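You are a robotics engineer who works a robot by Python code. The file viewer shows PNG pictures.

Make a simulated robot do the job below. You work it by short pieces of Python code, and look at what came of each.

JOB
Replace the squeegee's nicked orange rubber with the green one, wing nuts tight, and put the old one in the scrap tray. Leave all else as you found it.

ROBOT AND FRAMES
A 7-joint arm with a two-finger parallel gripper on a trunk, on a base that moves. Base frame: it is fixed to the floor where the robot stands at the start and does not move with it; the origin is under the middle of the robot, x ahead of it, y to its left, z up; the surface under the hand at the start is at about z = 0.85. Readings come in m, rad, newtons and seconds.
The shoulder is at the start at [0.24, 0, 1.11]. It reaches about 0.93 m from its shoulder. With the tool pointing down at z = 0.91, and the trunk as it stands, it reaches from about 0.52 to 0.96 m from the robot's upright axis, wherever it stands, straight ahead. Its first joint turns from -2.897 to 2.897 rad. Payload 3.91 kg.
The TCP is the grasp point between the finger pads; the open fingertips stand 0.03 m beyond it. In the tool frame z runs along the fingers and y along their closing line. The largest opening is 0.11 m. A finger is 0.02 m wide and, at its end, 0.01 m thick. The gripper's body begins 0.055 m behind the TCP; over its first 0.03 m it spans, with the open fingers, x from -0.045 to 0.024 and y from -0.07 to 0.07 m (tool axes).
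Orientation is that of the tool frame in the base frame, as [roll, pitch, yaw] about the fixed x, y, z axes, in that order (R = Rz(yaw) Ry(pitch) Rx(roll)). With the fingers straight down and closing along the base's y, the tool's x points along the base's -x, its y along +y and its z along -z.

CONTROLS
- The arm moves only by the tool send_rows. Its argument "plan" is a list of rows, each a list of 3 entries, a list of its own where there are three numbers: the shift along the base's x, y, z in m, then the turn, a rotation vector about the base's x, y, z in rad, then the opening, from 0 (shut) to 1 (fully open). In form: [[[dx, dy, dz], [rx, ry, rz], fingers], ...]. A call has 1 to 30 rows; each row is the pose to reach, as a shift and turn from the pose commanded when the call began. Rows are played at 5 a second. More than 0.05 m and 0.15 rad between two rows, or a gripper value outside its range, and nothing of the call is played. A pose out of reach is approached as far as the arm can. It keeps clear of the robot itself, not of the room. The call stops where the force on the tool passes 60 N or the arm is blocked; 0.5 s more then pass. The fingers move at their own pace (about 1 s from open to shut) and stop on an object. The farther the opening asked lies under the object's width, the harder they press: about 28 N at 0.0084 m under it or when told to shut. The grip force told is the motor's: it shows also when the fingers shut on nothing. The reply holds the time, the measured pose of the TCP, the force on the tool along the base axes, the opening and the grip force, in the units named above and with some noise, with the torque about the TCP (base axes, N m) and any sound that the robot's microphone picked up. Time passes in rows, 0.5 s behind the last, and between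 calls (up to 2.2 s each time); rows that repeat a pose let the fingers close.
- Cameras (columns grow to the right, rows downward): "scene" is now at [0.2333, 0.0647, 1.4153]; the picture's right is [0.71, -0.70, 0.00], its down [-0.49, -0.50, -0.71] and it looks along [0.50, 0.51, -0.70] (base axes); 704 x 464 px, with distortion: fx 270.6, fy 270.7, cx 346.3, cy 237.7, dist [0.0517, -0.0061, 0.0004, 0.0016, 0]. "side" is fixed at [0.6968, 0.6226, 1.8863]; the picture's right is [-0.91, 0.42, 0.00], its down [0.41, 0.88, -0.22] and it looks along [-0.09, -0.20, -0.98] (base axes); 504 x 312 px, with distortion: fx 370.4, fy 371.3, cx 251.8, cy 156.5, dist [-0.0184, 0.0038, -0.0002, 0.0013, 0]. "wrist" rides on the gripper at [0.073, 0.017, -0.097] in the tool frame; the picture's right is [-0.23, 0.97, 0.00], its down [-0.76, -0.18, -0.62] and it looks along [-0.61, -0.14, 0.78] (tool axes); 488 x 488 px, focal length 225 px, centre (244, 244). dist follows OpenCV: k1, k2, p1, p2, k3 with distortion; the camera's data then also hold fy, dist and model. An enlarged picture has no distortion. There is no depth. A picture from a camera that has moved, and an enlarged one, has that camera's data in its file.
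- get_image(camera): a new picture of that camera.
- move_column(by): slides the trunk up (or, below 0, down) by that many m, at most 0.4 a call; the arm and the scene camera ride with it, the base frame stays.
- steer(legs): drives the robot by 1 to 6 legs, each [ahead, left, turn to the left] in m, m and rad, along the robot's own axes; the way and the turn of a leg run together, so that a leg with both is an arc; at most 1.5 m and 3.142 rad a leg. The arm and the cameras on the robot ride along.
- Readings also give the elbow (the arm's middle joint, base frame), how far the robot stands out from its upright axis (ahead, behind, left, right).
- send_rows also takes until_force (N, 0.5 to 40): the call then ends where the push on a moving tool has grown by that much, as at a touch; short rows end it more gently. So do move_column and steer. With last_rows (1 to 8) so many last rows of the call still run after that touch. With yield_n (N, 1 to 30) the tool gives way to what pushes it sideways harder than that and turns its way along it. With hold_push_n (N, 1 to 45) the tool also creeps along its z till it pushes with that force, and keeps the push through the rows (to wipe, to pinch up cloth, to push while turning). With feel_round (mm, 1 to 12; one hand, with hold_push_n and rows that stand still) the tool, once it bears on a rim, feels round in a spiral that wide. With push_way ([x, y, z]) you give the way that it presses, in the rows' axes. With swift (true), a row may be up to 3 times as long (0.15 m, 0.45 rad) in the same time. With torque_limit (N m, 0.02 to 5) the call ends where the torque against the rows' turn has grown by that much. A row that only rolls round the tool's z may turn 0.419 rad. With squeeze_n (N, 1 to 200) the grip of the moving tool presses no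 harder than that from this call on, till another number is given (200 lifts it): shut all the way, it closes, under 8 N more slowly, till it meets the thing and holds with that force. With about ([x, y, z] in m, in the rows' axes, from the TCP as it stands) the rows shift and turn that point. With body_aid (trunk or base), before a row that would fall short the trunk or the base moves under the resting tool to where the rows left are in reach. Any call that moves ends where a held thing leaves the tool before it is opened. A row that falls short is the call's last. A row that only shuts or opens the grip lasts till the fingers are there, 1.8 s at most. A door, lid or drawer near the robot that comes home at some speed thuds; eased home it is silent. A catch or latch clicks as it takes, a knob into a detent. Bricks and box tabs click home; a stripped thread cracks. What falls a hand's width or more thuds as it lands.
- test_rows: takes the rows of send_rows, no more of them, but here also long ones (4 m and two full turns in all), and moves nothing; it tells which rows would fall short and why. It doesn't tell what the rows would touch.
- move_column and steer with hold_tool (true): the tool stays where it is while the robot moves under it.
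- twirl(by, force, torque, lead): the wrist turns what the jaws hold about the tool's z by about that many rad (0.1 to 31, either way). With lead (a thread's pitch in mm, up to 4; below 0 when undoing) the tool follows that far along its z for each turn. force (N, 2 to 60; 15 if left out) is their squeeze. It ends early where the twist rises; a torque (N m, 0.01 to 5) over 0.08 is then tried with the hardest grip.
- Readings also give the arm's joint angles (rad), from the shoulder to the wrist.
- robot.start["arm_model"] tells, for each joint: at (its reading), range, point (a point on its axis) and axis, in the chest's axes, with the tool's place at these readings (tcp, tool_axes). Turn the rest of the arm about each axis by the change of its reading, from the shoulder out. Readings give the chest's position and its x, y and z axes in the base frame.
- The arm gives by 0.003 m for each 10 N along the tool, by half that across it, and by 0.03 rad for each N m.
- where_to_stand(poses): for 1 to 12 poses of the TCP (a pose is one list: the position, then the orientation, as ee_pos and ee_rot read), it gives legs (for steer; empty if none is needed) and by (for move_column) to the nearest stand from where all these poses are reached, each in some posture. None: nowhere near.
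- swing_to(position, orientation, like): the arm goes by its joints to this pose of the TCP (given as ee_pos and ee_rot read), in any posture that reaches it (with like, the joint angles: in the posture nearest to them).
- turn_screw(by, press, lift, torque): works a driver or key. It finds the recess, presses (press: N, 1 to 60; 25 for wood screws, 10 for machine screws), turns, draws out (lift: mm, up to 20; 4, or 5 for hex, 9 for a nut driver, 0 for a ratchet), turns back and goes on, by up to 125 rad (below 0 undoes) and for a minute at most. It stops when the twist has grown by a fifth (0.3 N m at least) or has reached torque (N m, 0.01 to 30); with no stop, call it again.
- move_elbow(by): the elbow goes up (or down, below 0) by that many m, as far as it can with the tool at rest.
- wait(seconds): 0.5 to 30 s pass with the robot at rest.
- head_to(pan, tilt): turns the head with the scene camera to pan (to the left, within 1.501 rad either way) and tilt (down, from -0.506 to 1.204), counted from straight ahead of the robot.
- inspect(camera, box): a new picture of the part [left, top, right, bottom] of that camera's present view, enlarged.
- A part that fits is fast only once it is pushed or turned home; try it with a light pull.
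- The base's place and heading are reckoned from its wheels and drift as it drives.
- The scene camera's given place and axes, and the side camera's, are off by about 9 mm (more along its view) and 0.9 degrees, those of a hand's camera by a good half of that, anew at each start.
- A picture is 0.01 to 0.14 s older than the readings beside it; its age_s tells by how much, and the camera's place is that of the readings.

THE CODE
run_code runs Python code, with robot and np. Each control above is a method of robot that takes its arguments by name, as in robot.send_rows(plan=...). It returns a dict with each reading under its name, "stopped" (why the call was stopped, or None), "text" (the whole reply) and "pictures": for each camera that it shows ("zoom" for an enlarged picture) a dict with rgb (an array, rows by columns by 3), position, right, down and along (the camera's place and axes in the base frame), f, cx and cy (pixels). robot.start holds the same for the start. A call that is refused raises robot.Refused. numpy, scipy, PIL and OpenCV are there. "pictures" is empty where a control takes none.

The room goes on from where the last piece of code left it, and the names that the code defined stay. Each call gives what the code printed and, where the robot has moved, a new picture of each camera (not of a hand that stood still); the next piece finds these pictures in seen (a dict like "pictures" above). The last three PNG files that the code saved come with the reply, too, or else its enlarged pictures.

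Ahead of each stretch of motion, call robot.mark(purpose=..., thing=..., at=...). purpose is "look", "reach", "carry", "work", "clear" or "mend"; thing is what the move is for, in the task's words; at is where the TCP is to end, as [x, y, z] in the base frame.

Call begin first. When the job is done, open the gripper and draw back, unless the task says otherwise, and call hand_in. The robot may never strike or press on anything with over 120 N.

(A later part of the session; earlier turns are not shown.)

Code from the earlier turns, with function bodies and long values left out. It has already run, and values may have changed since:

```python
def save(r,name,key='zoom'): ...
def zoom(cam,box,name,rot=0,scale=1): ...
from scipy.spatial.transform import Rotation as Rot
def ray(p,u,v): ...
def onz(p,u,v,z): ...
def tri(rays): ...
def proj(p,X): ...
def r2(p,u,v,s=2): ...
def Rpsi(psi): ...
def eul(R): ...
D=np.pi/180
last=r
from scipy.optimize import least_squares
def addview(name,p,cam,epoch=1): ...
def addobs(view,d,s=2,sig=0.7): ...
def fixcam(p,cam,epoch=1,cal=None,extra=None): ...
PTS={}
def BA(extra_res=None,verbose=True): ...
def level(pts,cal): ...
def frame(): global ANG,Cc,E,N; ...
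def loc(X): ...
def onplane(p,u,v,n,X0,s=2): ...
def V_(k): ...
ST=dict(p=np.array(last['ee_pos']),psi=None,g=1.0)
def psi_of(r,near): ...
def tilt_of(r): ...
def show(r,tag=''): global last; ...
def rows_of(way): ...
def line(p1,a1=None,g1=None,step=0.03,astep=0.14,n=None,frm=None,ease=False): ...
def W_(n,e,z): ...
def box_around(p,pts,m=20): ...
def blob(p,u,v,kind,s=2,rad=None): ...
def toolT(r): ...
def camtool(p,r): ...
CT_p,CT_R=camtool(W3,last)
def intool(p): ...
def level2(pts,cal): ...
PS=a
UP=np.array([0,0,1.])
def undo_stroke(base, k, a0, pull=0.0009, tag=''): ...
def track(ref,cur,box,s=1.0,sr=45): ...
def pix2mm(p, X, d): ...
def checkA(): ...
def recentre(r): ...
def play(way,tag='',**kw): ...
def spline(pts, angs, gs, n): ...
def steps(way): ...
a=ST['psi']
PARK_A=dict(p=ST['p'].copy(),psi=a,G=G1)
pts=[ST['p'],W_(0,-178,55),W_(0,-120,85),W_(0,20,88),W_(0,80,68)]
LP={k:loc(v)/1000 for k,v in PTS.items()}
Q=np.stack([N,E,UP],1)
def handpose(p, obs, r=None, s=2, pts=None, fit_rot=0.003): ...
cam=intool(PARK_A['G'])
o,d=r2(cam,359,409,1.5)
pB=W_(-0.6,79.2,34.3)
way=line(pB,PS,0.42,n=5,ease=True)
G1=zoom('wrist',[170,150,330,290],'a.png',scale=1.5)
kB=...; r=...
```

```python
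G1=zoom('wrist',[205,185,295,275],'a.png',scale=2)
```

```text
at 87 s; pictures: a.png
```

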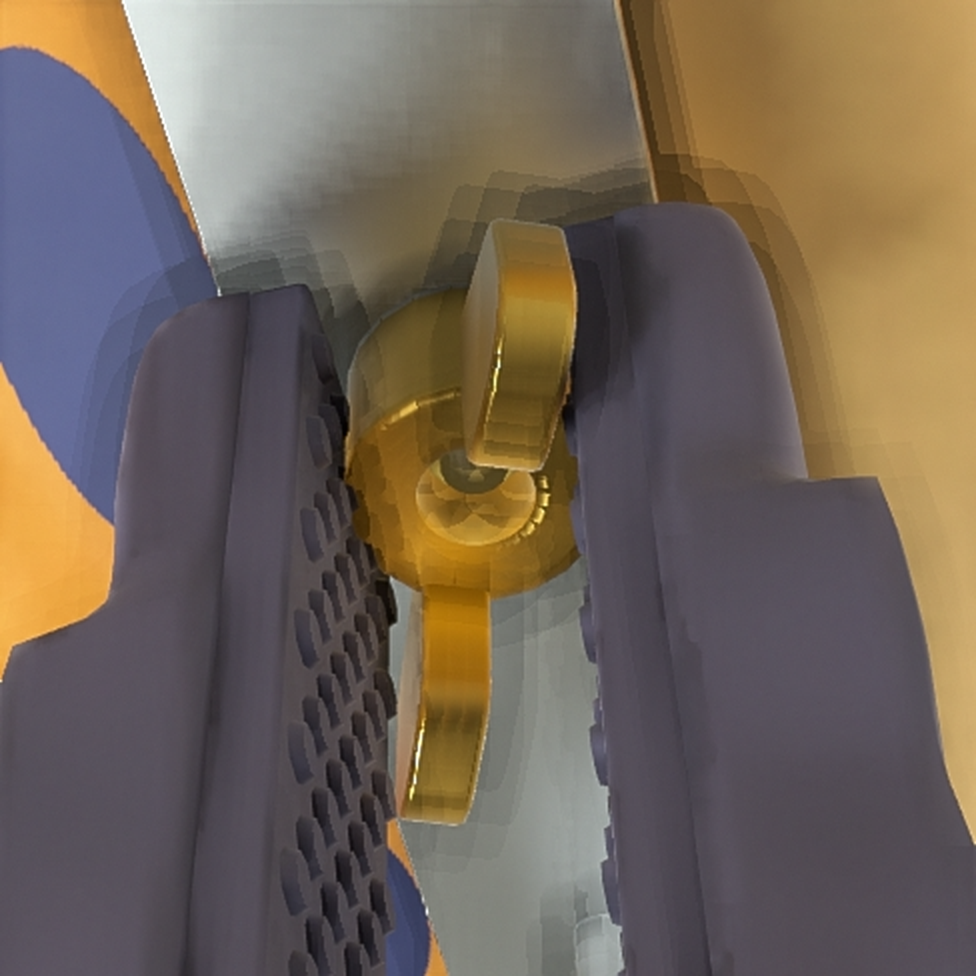

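```python
def tool_pt(p,u,v,z,s=2):
    o,d=r2(intool(p),u,v,s); return o+d*(z-o[2])/d[2]
q1=tool_pt(G1,536,320,0.0135); q2=tool_pt(G1,437,815,0.0135); dq=q1-q2
lag=np.arctan2(dq[1],dq[0]); print(q1,q2,lag/D)
def undo_stroke(base,k,a0,pull=0.0009,tag='',a1=None):
    p=base+UP*0.0005*k
    way=[(ST['p'].copy(),ST['psi'],0.42)]
    way+=line(p,a0,0.42,astep=0.41,frm=way[-1])
    way+=[(p,a0,0.0)]
    way+=line(p+UP*(0.0005+pull),a0+np.pi if a1 is None else a1,0.0,astep=0.41,frm=way[-1])
    return play(way,f'{tag}k={k+1}')
pB=pB+N*0.0002-E*0.0003-UP*0.0003
r=undo_stroke(pB,kB,PS-lag,pull=0.0002,a1=PS+np.pi); kB+=1; pB=pB+recentre(r)
REF_B=zoom('scene',[355,235,420,285],'b.png',scale=1.5)
while kB<7 and not r['stopped'] and abs(r['width']-0.014)<0.002:
    r=undo_stroke(pB,kB,PS,pull=0.0002); kB+=1; pB=pB+recentre(r)
G1=zoom('wrist',[170,150,330,290],'a.png',scale=1.5)
G2=zoom('scene',[355,235,420,285],'c.png',scale=1.5)
```

```text
[0.0148 0.0068 0.0135] [-0.0168 -0.0057  0.0135] 21.620018111549996
k=2 t=93.5 loc=[-0.7 79.2 34.9] err=[-0.4  0.2 -0.3] psi=-66.5/-66.4 tilt=[2. 6.] F(nez)=[-0.1  3.5 -1.6] T=[0.06, -0.03, -0.05] w=0.0141 ff=27.3 j7=-0.799 stop=None joints allow a turn about the tool's z of: [3.84, -2.094]
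k=3 t=99.0 loc=[-0.5 79.  35.3] err=[ 0.1 -0.3 -0.4] psi=-66.3/-66.4 tilt=[-1.  5.] F(nez)=[ 0.4  3.6 -0.9] T=[0.0, 0.02, -0.03] w=0.0141 ff=28.1 j7=-0.805 stop=None joints allow a turn about the tool's z of: [3.84, -2.094]
k=4 t=105.0 loc=[ 0.7 78.6 36.4] err=[ 1.4 -0.6  0.2] psi=-66.4/-66.4 tilt=[ 3. -2.] F(nez)=[ 2.6 -1.2  2.2] T=[-0.02, 0.03, 0.06] w=0.0141 ff=28.1 j7=-0.798 stop=None joints allow a turn about the tool's z of: [3.84, -2.094]
k=5 t=110.7 loc=[-0.3 80.8 35. ] err=[-0.6  1.  -1.7] psi=-66.3/-66.4 tilt=[-2.  6.] F(nez)=[ 2.5  2.6 -2.1] T=[-0.03, -0.05, -0.05] w=0.0141 ff=28.0 j7=-0.805 stop=None joints allow a turn about the tool's z of: [3.84, -2.094]
k=6 t=116.8 loc=[ 0.2 78.4 36.1] err=[ 0.7 -1.4 -1.1] psi=-66.4/-66.4 tilt=[ 1. -1.] F(nez)=[ 0.8 -3.5 -0.3] T=[-0.03, 0.02, -0.06] w=0.0141 ff=27.6 j7=-0.798 stop=None joints allow a turn about the tool's z of: [3.84, -2.094]
k=7 t=122.3 loc=[-0.8 79.  36.6] err=[-0.7 -0.8 -1.1] psi=-66.3/-66.4 tilt=[-3.  4.] F(nez)=[ 0.8  2.8 -1.2] T=[-0.02, -0.02, -0.02] w=0.0141 ff=27.8 j7=-0.805 stop=None joints allow a turn about the tool's z of: [3.84, -2.094]
at 122 s; pictures: scene, wrist, side, b.png, a.png, c.png
```

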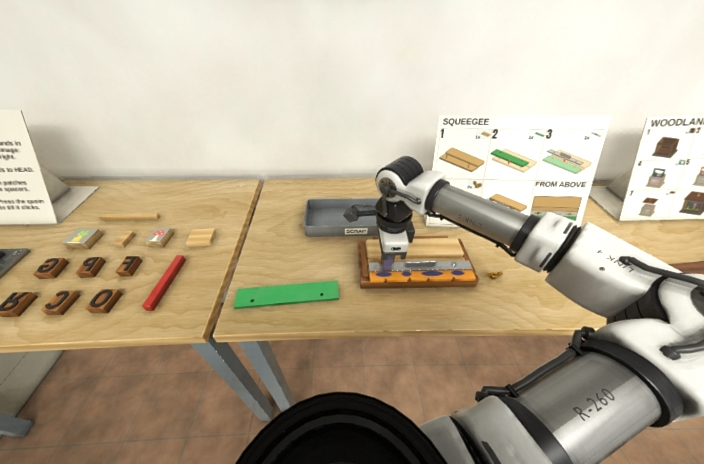

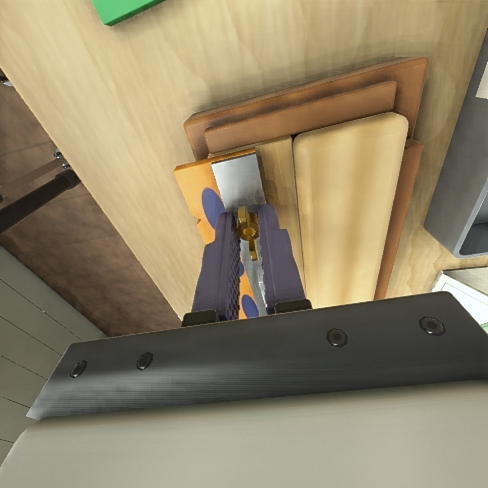

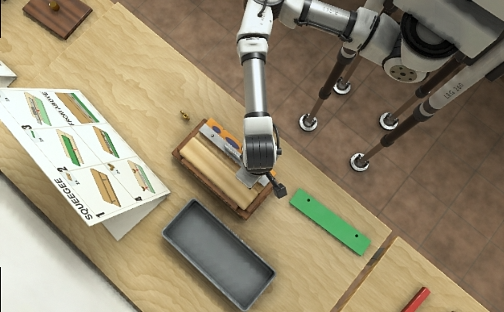

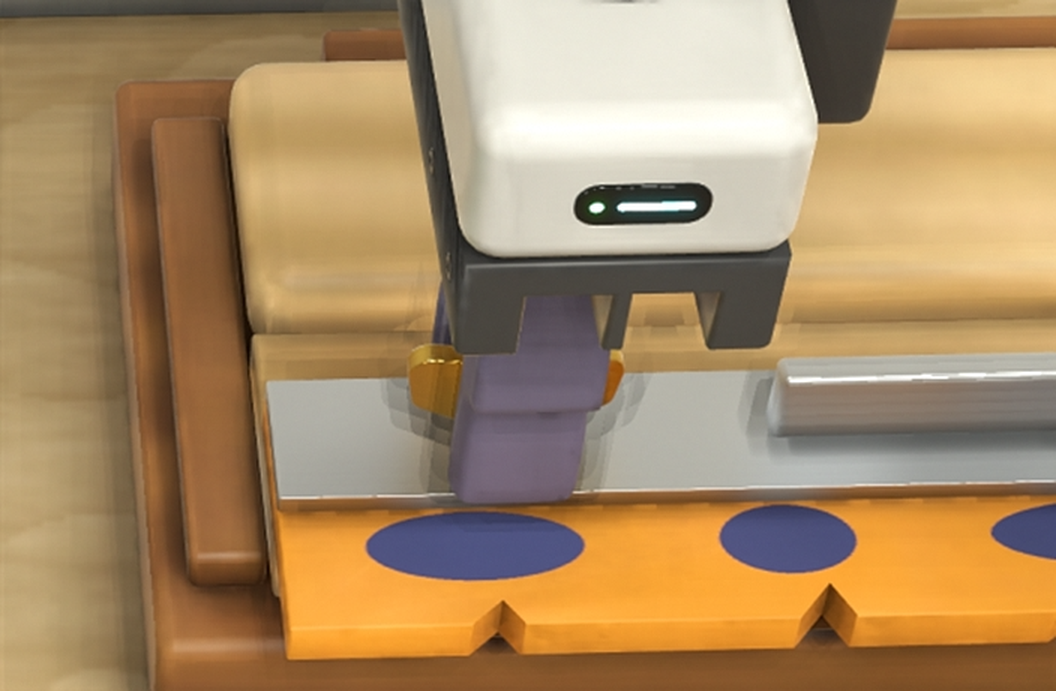

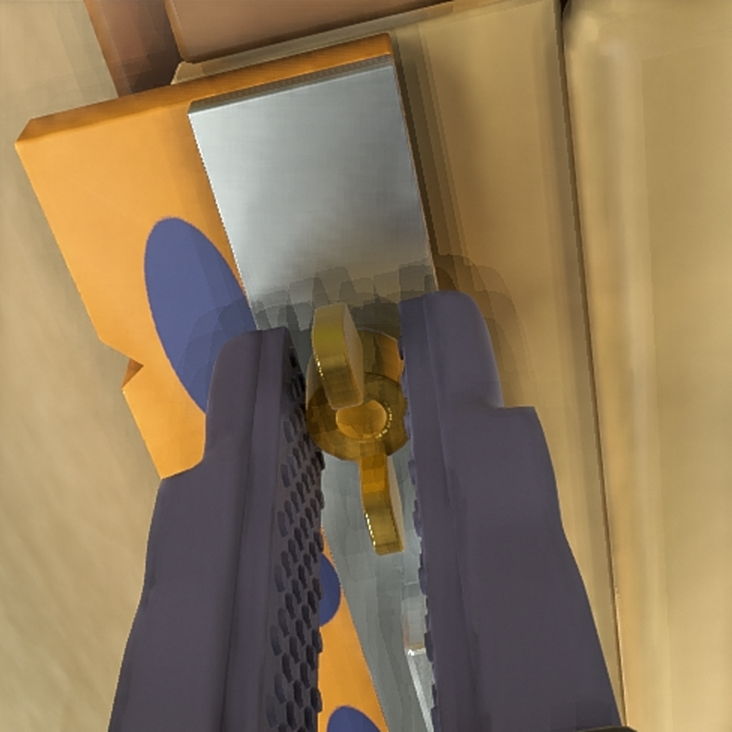

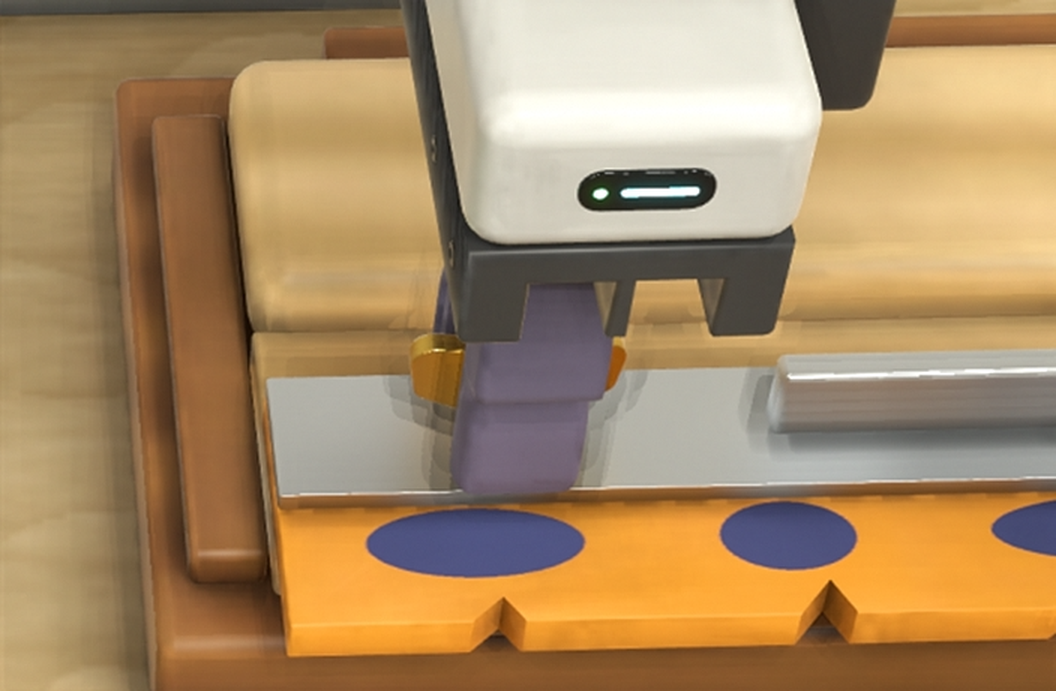

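```python
def checkB():
    g=robot.inspect(camera='scene',box=[355,235,420,285])['pictures']['zoom']; c=fixcam(g,'scene'); o={}
    for nm,b in [('wing',(402,340,452,420)),('hand',(565,175,725,230)),('e4',(355,515,595,590)),('cradle',(100,70,215,135))]:
        d,q=track(REF_B,g,b,1.5); o[nm]=pix2mm(c,PTS['nB'],d)
    print('    nut-e4',(o['wing']-o['e4']).round(2),'e4-cradle',(o['e4']-o['cradle']).round(2),'hand-e4',(o['hand']-o['e4']).round(2),'exp',(kB-2)*.5); return o
o=checkB(); prev=(o['wing']-o['e4'])[1]
for i in range(3):
    r=undo_stroke(pB,kB,PS,pull=0.0022); kB+=1; o=checkB(); pB=pB+recentre(r)*0.6
    h=(o['wing']-o['e4'])[1]
    if r['stopped'] or abs(r['width']-0.014)>0.002 or r['contact_force'][2]>-1.2 or h-prev>1.3: break
    prev=h
G1=zoom('wrist',[170,150,330,290],'a.png',scale=1.5)
G2=zoom('scene',[355,235,420,285],'c.png',scale=1.5)
```

```text
nut-e4 [-0.08  2.  ] e4-cradle [0.05 0.24] hand-e4 [-0.25  3.01] exp 2.5
k=8 t=127.8 loc=[-1.  78.1 38.1] err=[-0.5 -2.1 -2.1] psi=-66.5/-66.4 tilt=[-1.  6.] F(nez)=[-1.2  2.4 -3.8] T=[0.1, 0.01, 0.0] w=0.0141 ff=27.8 j7=-0.805 stop=None joints allow a turn about the tool's z of: [3.84, -2.094]
    nut-e4 [-0.19  2.54] e4-cradle [0.07 2.9 ] hand-e4 [-1.42  4.11] exp 3.0
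k=9 t=133.5 loc=[-1.2 78.3 38. ] err=[-0.6 -2.1 -2.7] psi=-66.7/-66.4 tilt=[ 1. -1.] F(nez)=[-1.  -0.6 -1.1] T=[0.03, -0.01, 0.01] w=0.0141 ff=28.0 j7=-0.796 stop=None joints allow a turn about the tool's z of: [3.84, -2.094]
    nut-e4 [-0.23  3.22] e4-cradle [0.38 0.6 ] hand-e4 [-0.51  5.59] exp 3.5
at 133 s; pictures: scene, wrist, side, a.png, c.png
```

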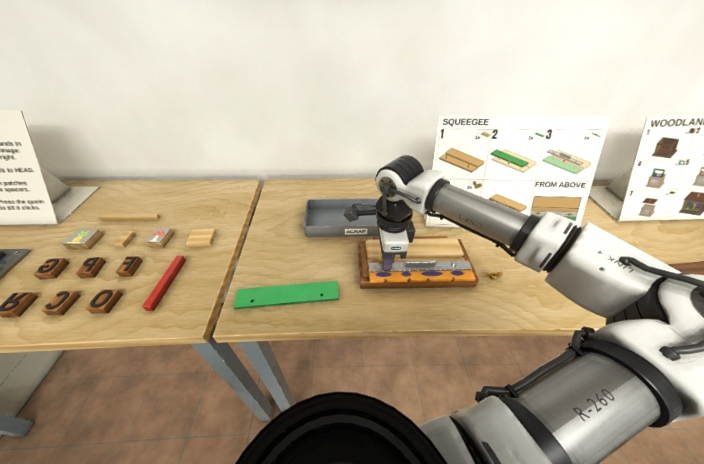

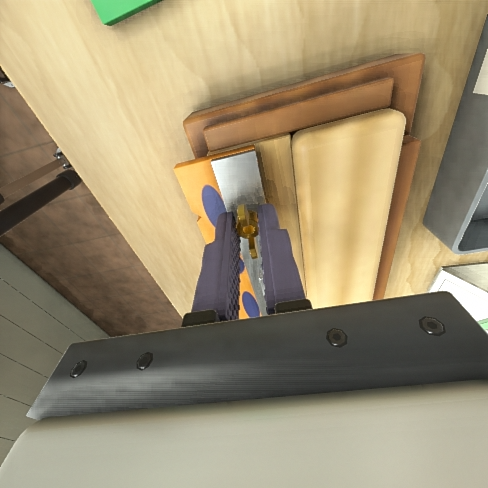

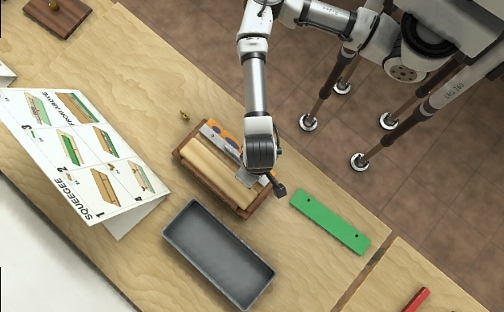

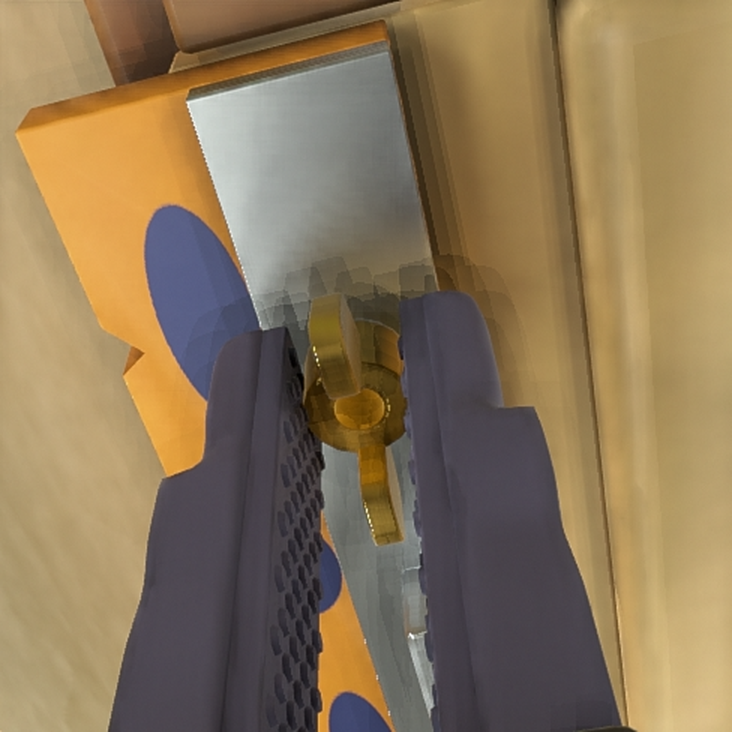

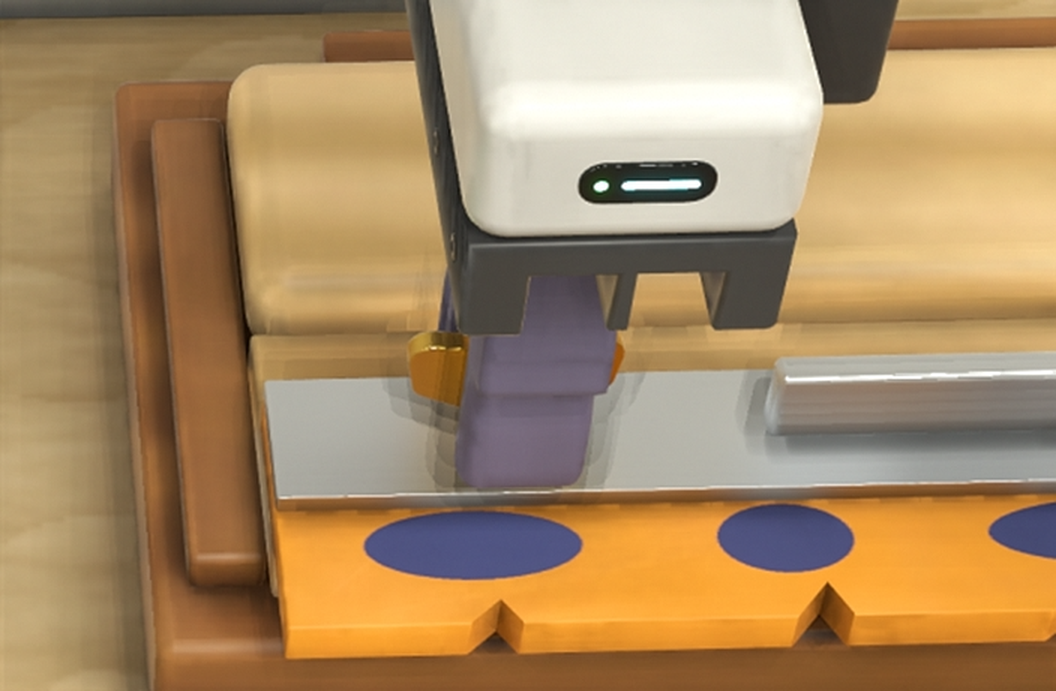

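```python
p0=ST['p'].copy(); a=ST['psi']
r=play([(p0+UP*0.0008*i,a,0) for i in range(1,5)],'pull',until_force=2.0); o=checkB()
G1=zoom('wrist',[170,150,330,290],'a.png',scale=1.5)
G2=zoom('scene',[355,235,420,285],'c.png',scale=1.5)
```

```text
pull t=134.5 loc=[-0.4 79.1 41.9] err=[-0.2 -1.1 -2. ] psi=-66.7/-66.4 tilt=[2. 2.] F(nez)=[ 0.  -0.2  0.6] T=[0.03, -0.01, 0.03] w=0.0141 ff=27.8 j7=-0.798 stop=None joints allow a turn about the tool's z of: [3.84, -2.094]
    nut-e4 [0.51 6.81] e4-cradle [0.37 0.6 ] hand-e4 [ 0.04 10.16] exp 3.5
at 135 s; pictures: scene, wrist, side, a.png, c.png
```

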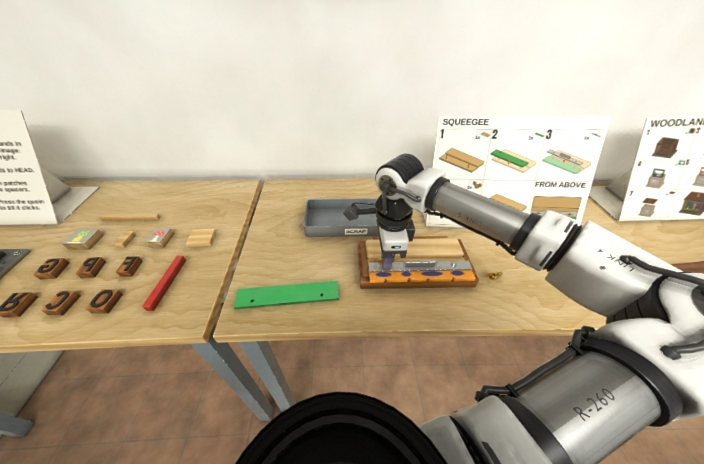

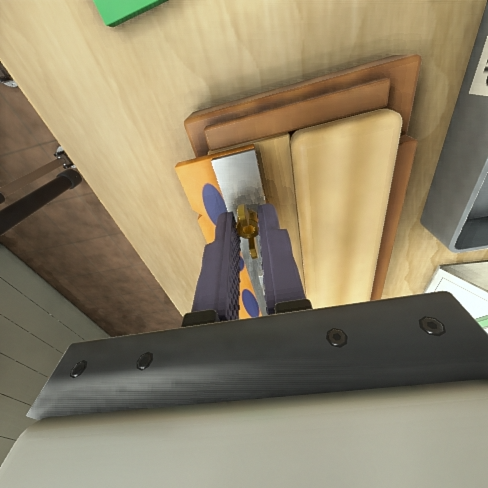

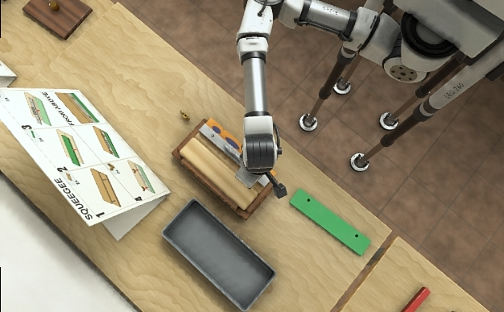

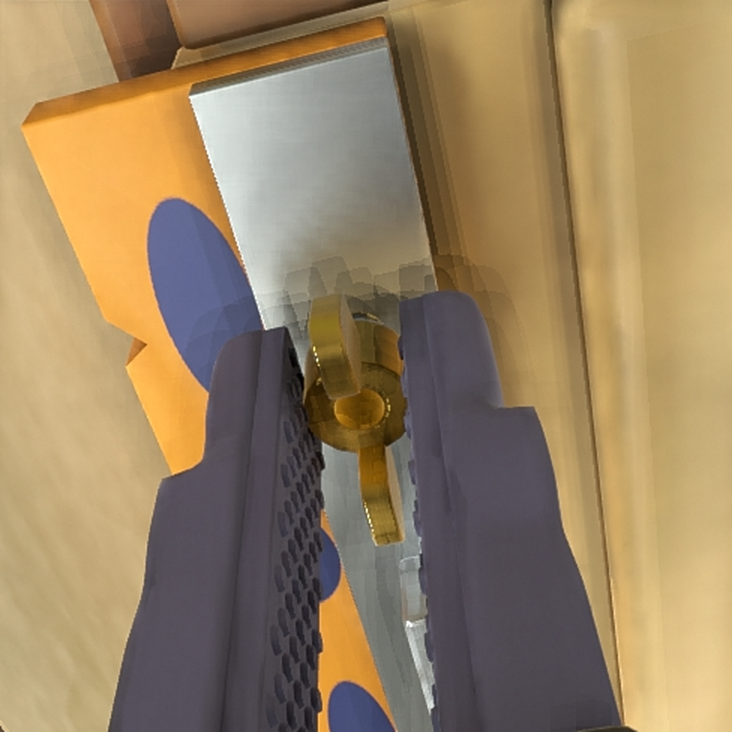

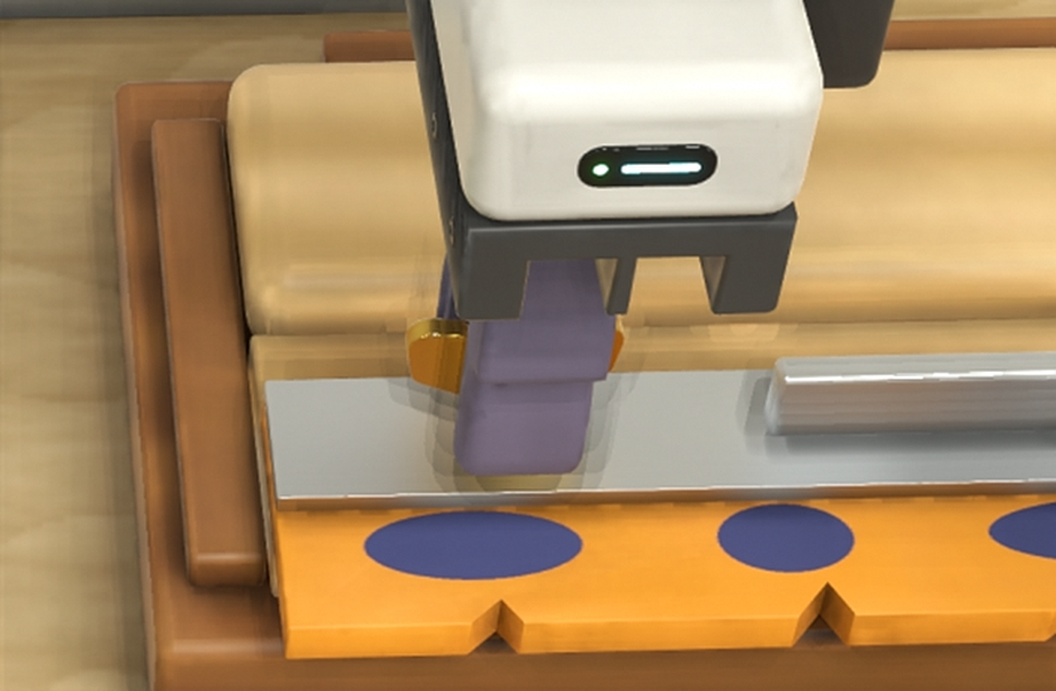

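```python
OFFB=dict(cmd=ST['p'].copy(),psi=ST['psi'],G1=G1,r=last)
robot.mark(purpose='carry',thing='left wing nut',at=W_(55,188,-19).tolist())
a=ST['psi']
pts=[ST['p'],W_(0,81,54),W_(12,105,66),W_(42,165,58),W_(54,186,25),W_(55,188,-11)]
way=spline(pts,[a]*6,[0]*6,9); print(steps(way))
r=play(way,'overparkB')
r=play(line(W_(55,188,-24),step=0.0012),'touch',until_force=2.5)
G1=zoom('wrist',[170,150,330,290],'a.png',scale=1.5)
PARK_B=dict(p=ST['p'].copy(),psi=a,G=G1)
print(loc(ST['p']))
G2=zoom('scene',[355,222,485,300],'b.png',scale=2)
```

```text
(9, np.float64(0.0267), np.float64(0.0))
overparkB t=136.7 loc=[ 55.  184.9 -14. ] err=[ 1.2 -2.9 -3. ] psi=-66.7/-66.4 tilt=[2. 2.] F(nez)=[0.5 0.1 2.2] T=[0.01, 0.03, 0.0] w=0.0141 ff=27.8 j7=-0.611 stop=None joints allow a turn about the tool's z of: [3.665, -2.269]
touch t=138.9 loc=[ 53.7 187.1 -19.2] err=[-0.8 -1.4  0. ] psi=-66.7/-66.4 tilt=[2. 2.] F(nez)=[ 0.6 -0.2  0.7] T=[-0.03, 0.0, 0.0] w=0.0141 ff=27.9 j7=-0.607 stop=stopped in row 9: the force on the tool changed by as much as was asked; the commanded pose now lies on the row's line, as far along as the tool got joints allow a turn about the tool's z of: [3.665, -2.269] stopped in row 9: the force on the tool changed by as much as was asked; the commanded pose now lies on the row's line, as far along as the tool got
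[ 55.     188.     -19.2079]
at 139 s; pictures: scene, wrist, side, a.png, b.png
```

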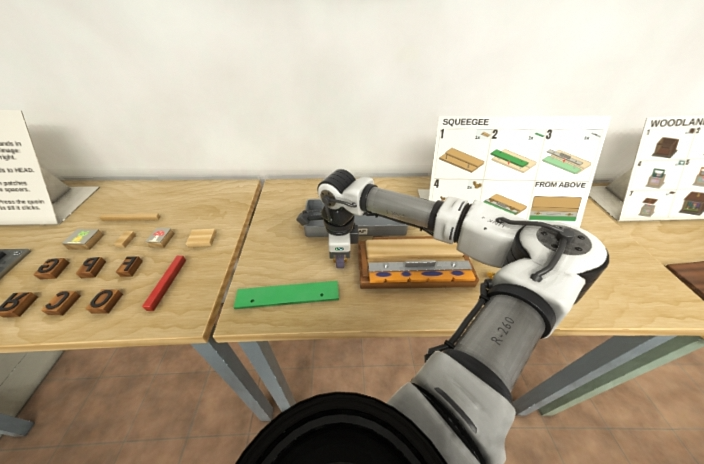

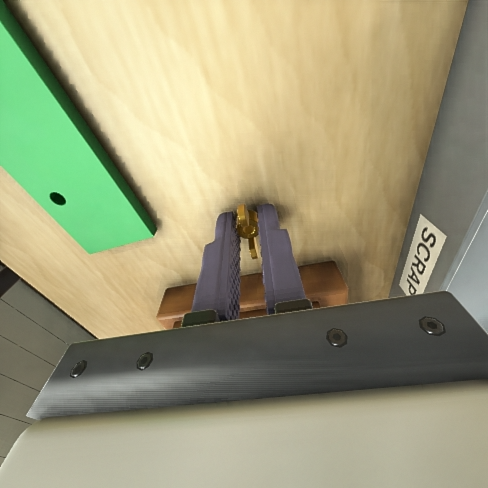

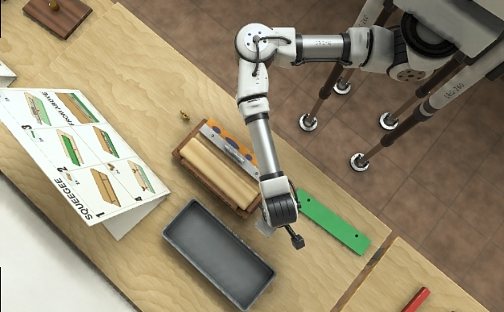

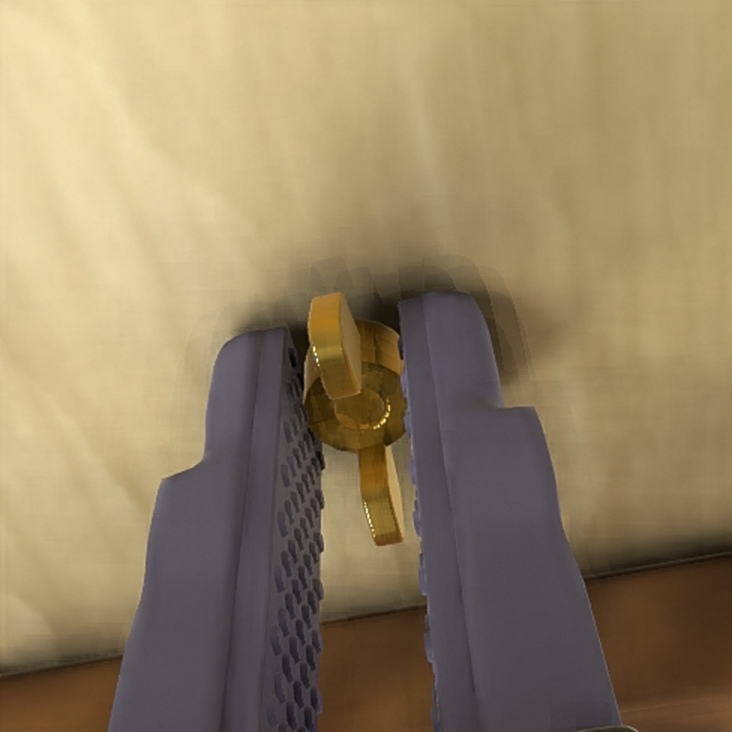

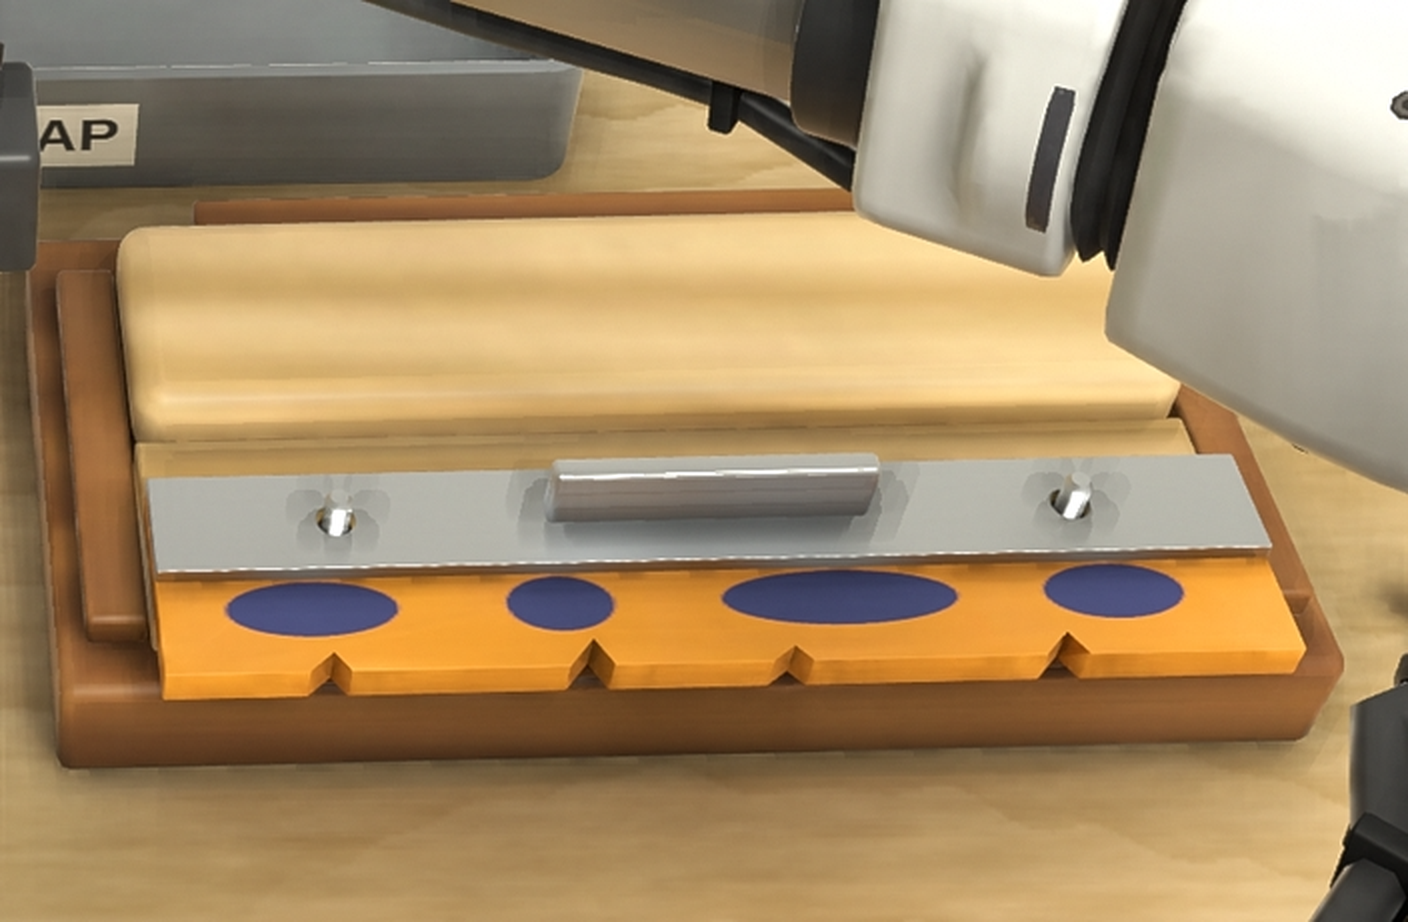

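```python
C3=G2
Wg=zoom('wrist',[0,90,180,270],'c.png',scale=1.5)
a=ST['psi']; PSE=ANG-np.pi+0.25*D
robot.mark(purpose='clear',thing='left wing nut',at=W_(55,188,15).tolist())
r=play([(ST['p'].copy(),a,0.27),(W_(55,188,-6),a,0.28),(W_(55,188,14),a,0.28)],'release')
robot.mark(purpose='reach',thing='clamp strip',at=W_(0,0,33).tolist())
pts=[ST['p'],W_(50,178,50),W_(30,125,75),W_(6,35,72),W_(0,0,55)]
way=spline(pts,np.linspace(a,PSE,5),[0.28]*5,9); print(steps(way))
r=play(way+[way[-1]],'overrib')
G1=zoom('wrist',[130,10,360,330],'a.png',scale=2)
G2=zoom('scene',[310,235,375,285],'b.png',scale=1.5)
```

```text
release t=140.7 loc=[ 54.4 187.2  16. ] err=[-0.2 -1.   2. ] psi=-66.7/-66.4 tilt=[3. 2.] F(nez)=[0.6 0.8 0. ] T=[-0.01, 0.0, -0.02] w=0.0311 ff=0.1 j7=-0.611 stop=None joints allow a turn about the tool's z of: [3.665, -2.269]
(9, np.float64(0.0335), np.float64(0.0))
overrib t=142.9 loc=[ 1.3 -2.2 57.8] err=[ 2.1 -1.5  2.8] psi=-66.7/-66.5 tilt=[2. 4.] F(nez)=[ 0.1  0.4 -0.3] T=[-0.02, 0.03, 0.01] w=0.0311 ff=0.0 j7=-1.021 stop=None joints allow a turn about the tool's z of: [4.014, -1.92]
at 143 s; pictures: scene, wrist, side, c.png, a.png, b.png
```

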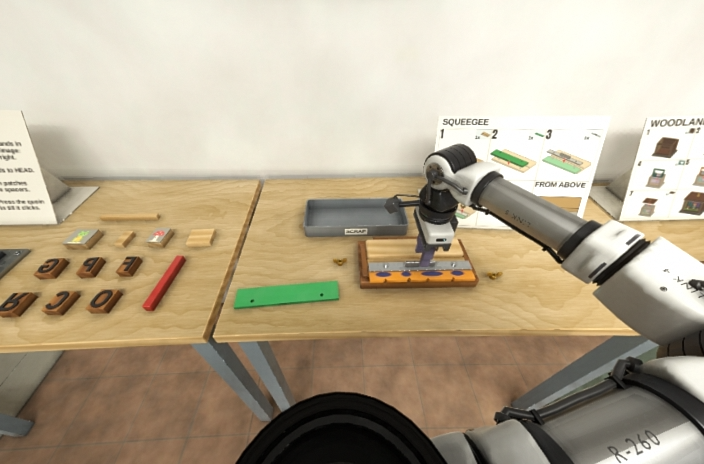

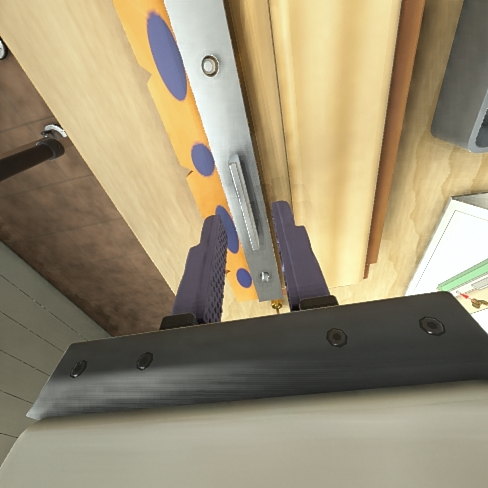

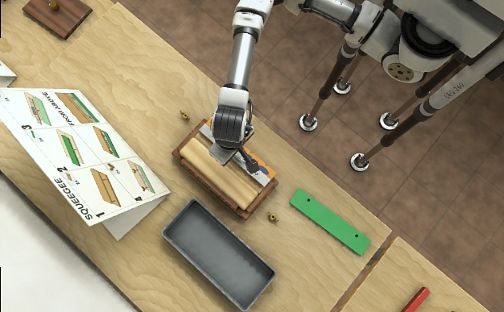

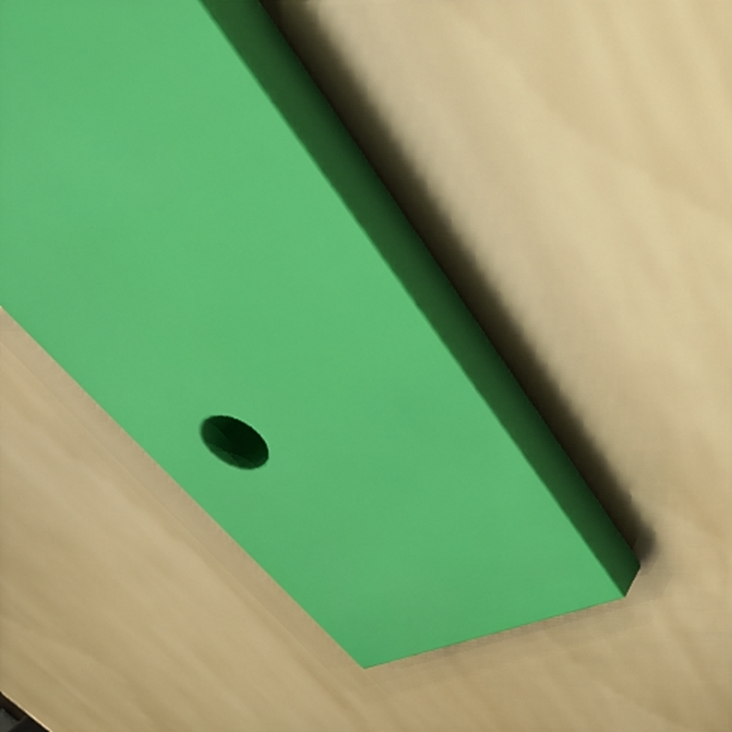

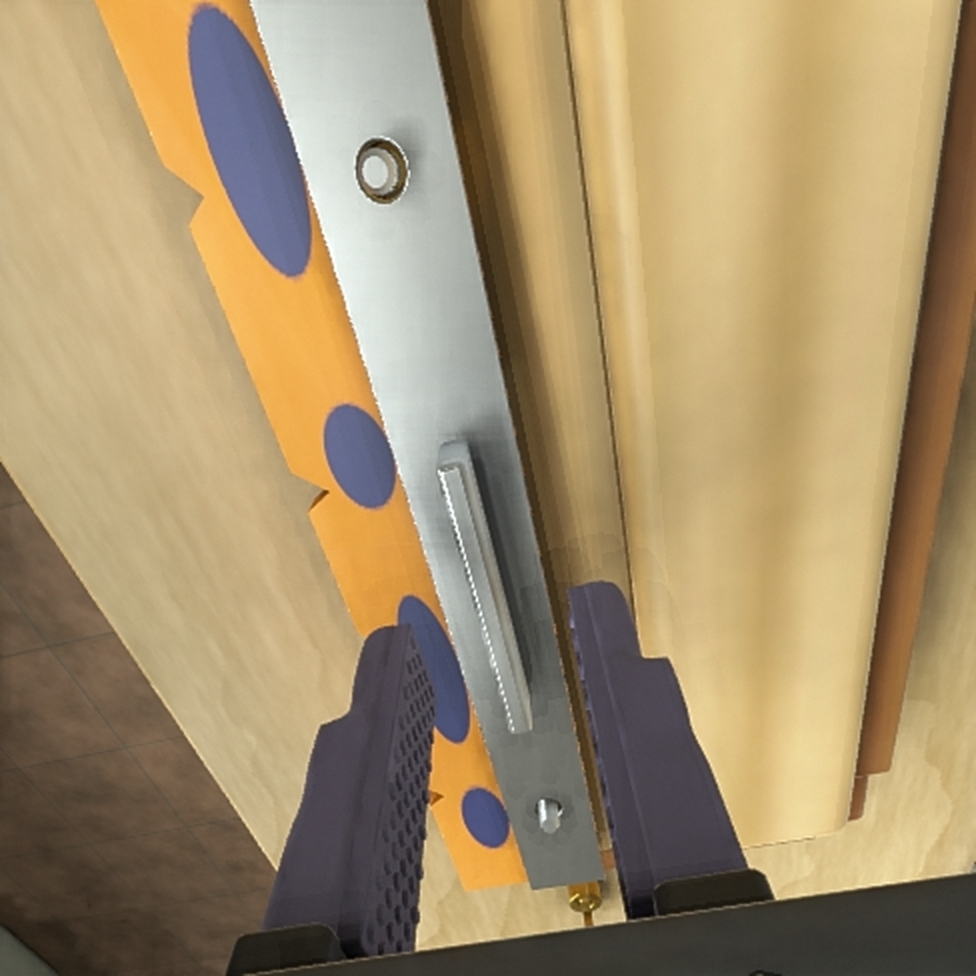

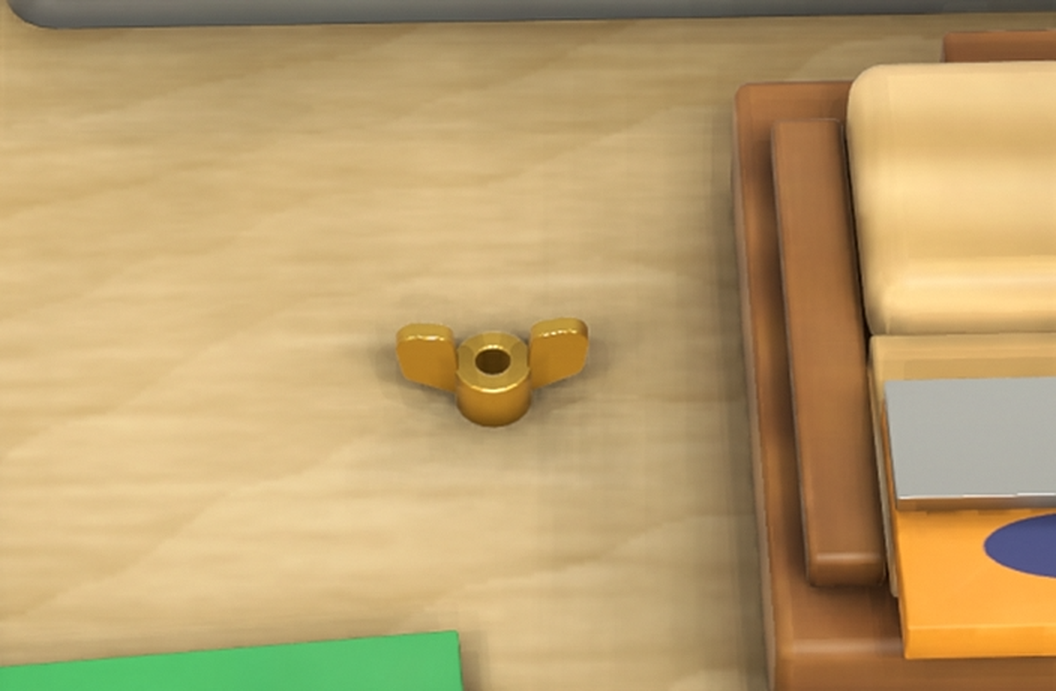

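```python
LP['hB']=np.array([0,0.0802,0]); LP['hA']=np.array([0,-0.0802,0])
hp,hR=handpose(G1,dict(e4=(250,140),e3=(360,456),e1=(486,817),hB=(383,170),snr=(532,889),sfr=(604,880)))
print(np.arctan2(-hR[1,0],-hR[0,0])/D, loc(ST['p']))
def camtcp(p,r=None):
    r=r or last
    Rm=np.stack([p['right'],p['down'],p['along']],1)@CT_R.T
    return loc(p['position']-Rm@np.array([0.073,0.017,-0.097]))
print(camtcp(G1)); print(last['chest position'],last['trunk travel left (down, up)'])
```

```text
hand (n,e,z) [ 0.88 -1.28 57.79] reading [ 1.3 -2.2 57.8] rot mrad [-0.8  0.1  0.1] res [ 0.3 -0.1  0.1 -0.2 -0.1  0.  -0.4  0.2 -0.1  0.6  0.2 -0.4]
-89.93383095630918 [ 0.  0. 55.]
[-0.3661 -1.6436 58.8461]
[0.0835, 0.352, 1.1071] [-0.623, 0.059]
at 143 s; pictures: none, as the robot has not moved
```

```python
a=ST['psi']-0.07*D
pS=ST['p']-N*0.0006+E*0.001-UP*0.0238
way=line(pS,a,0.25,n=4,ease=True)
r=play(way+[(pS,a,0.0)],'gripS')
G1=zoom('wrist',[130,10,360,330],'a.png',scale=2); STRIP_REF=G1
if 0.003<r['width']<0.009:
    robot.mark(purpose='carry',thing='clamp strip',at=W_(-92,0,-15).tolist())
    r=play([(pS+UP*z/1000,a,0) for z in (1.5,4,8,13,19)],'liftS',until_force=6)
G2=zoom('scene',[355,222,485,300],'b.png',scale=1.5)
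```

```text
gripS t=144.8 loc=[-1.9  0.7 34. ] err=[-1.1 -0.8  2.8] psi=-66.7/-66.5 tilt=[3. 2.] F(nez)=[-0.4 -0.4 -0.3] T=[-0.01, -0.02, 0.0] w=0.0053 ff=28.1 j7=-1.009 stop=None joints allow a turn about the tool's z of: [4.014, -1.92]
liftS t=146.2 loc=[-1.3 -0.7 51.2] err=[ 0.  -1.8  1. ] psi=-66.7/-66.5 tilt=[3. 2.] F(nez)=[-0.7  0.5 -0.8] T=[0.0, -0.02, -0.03] w=0.0052 ff=27.8 j7=-1.014 stop=None joints allow a turn about the tool's z of: [4.014, -1.92]
at 146 s; pictures: scene, wrist, side, a.png, b.png
```

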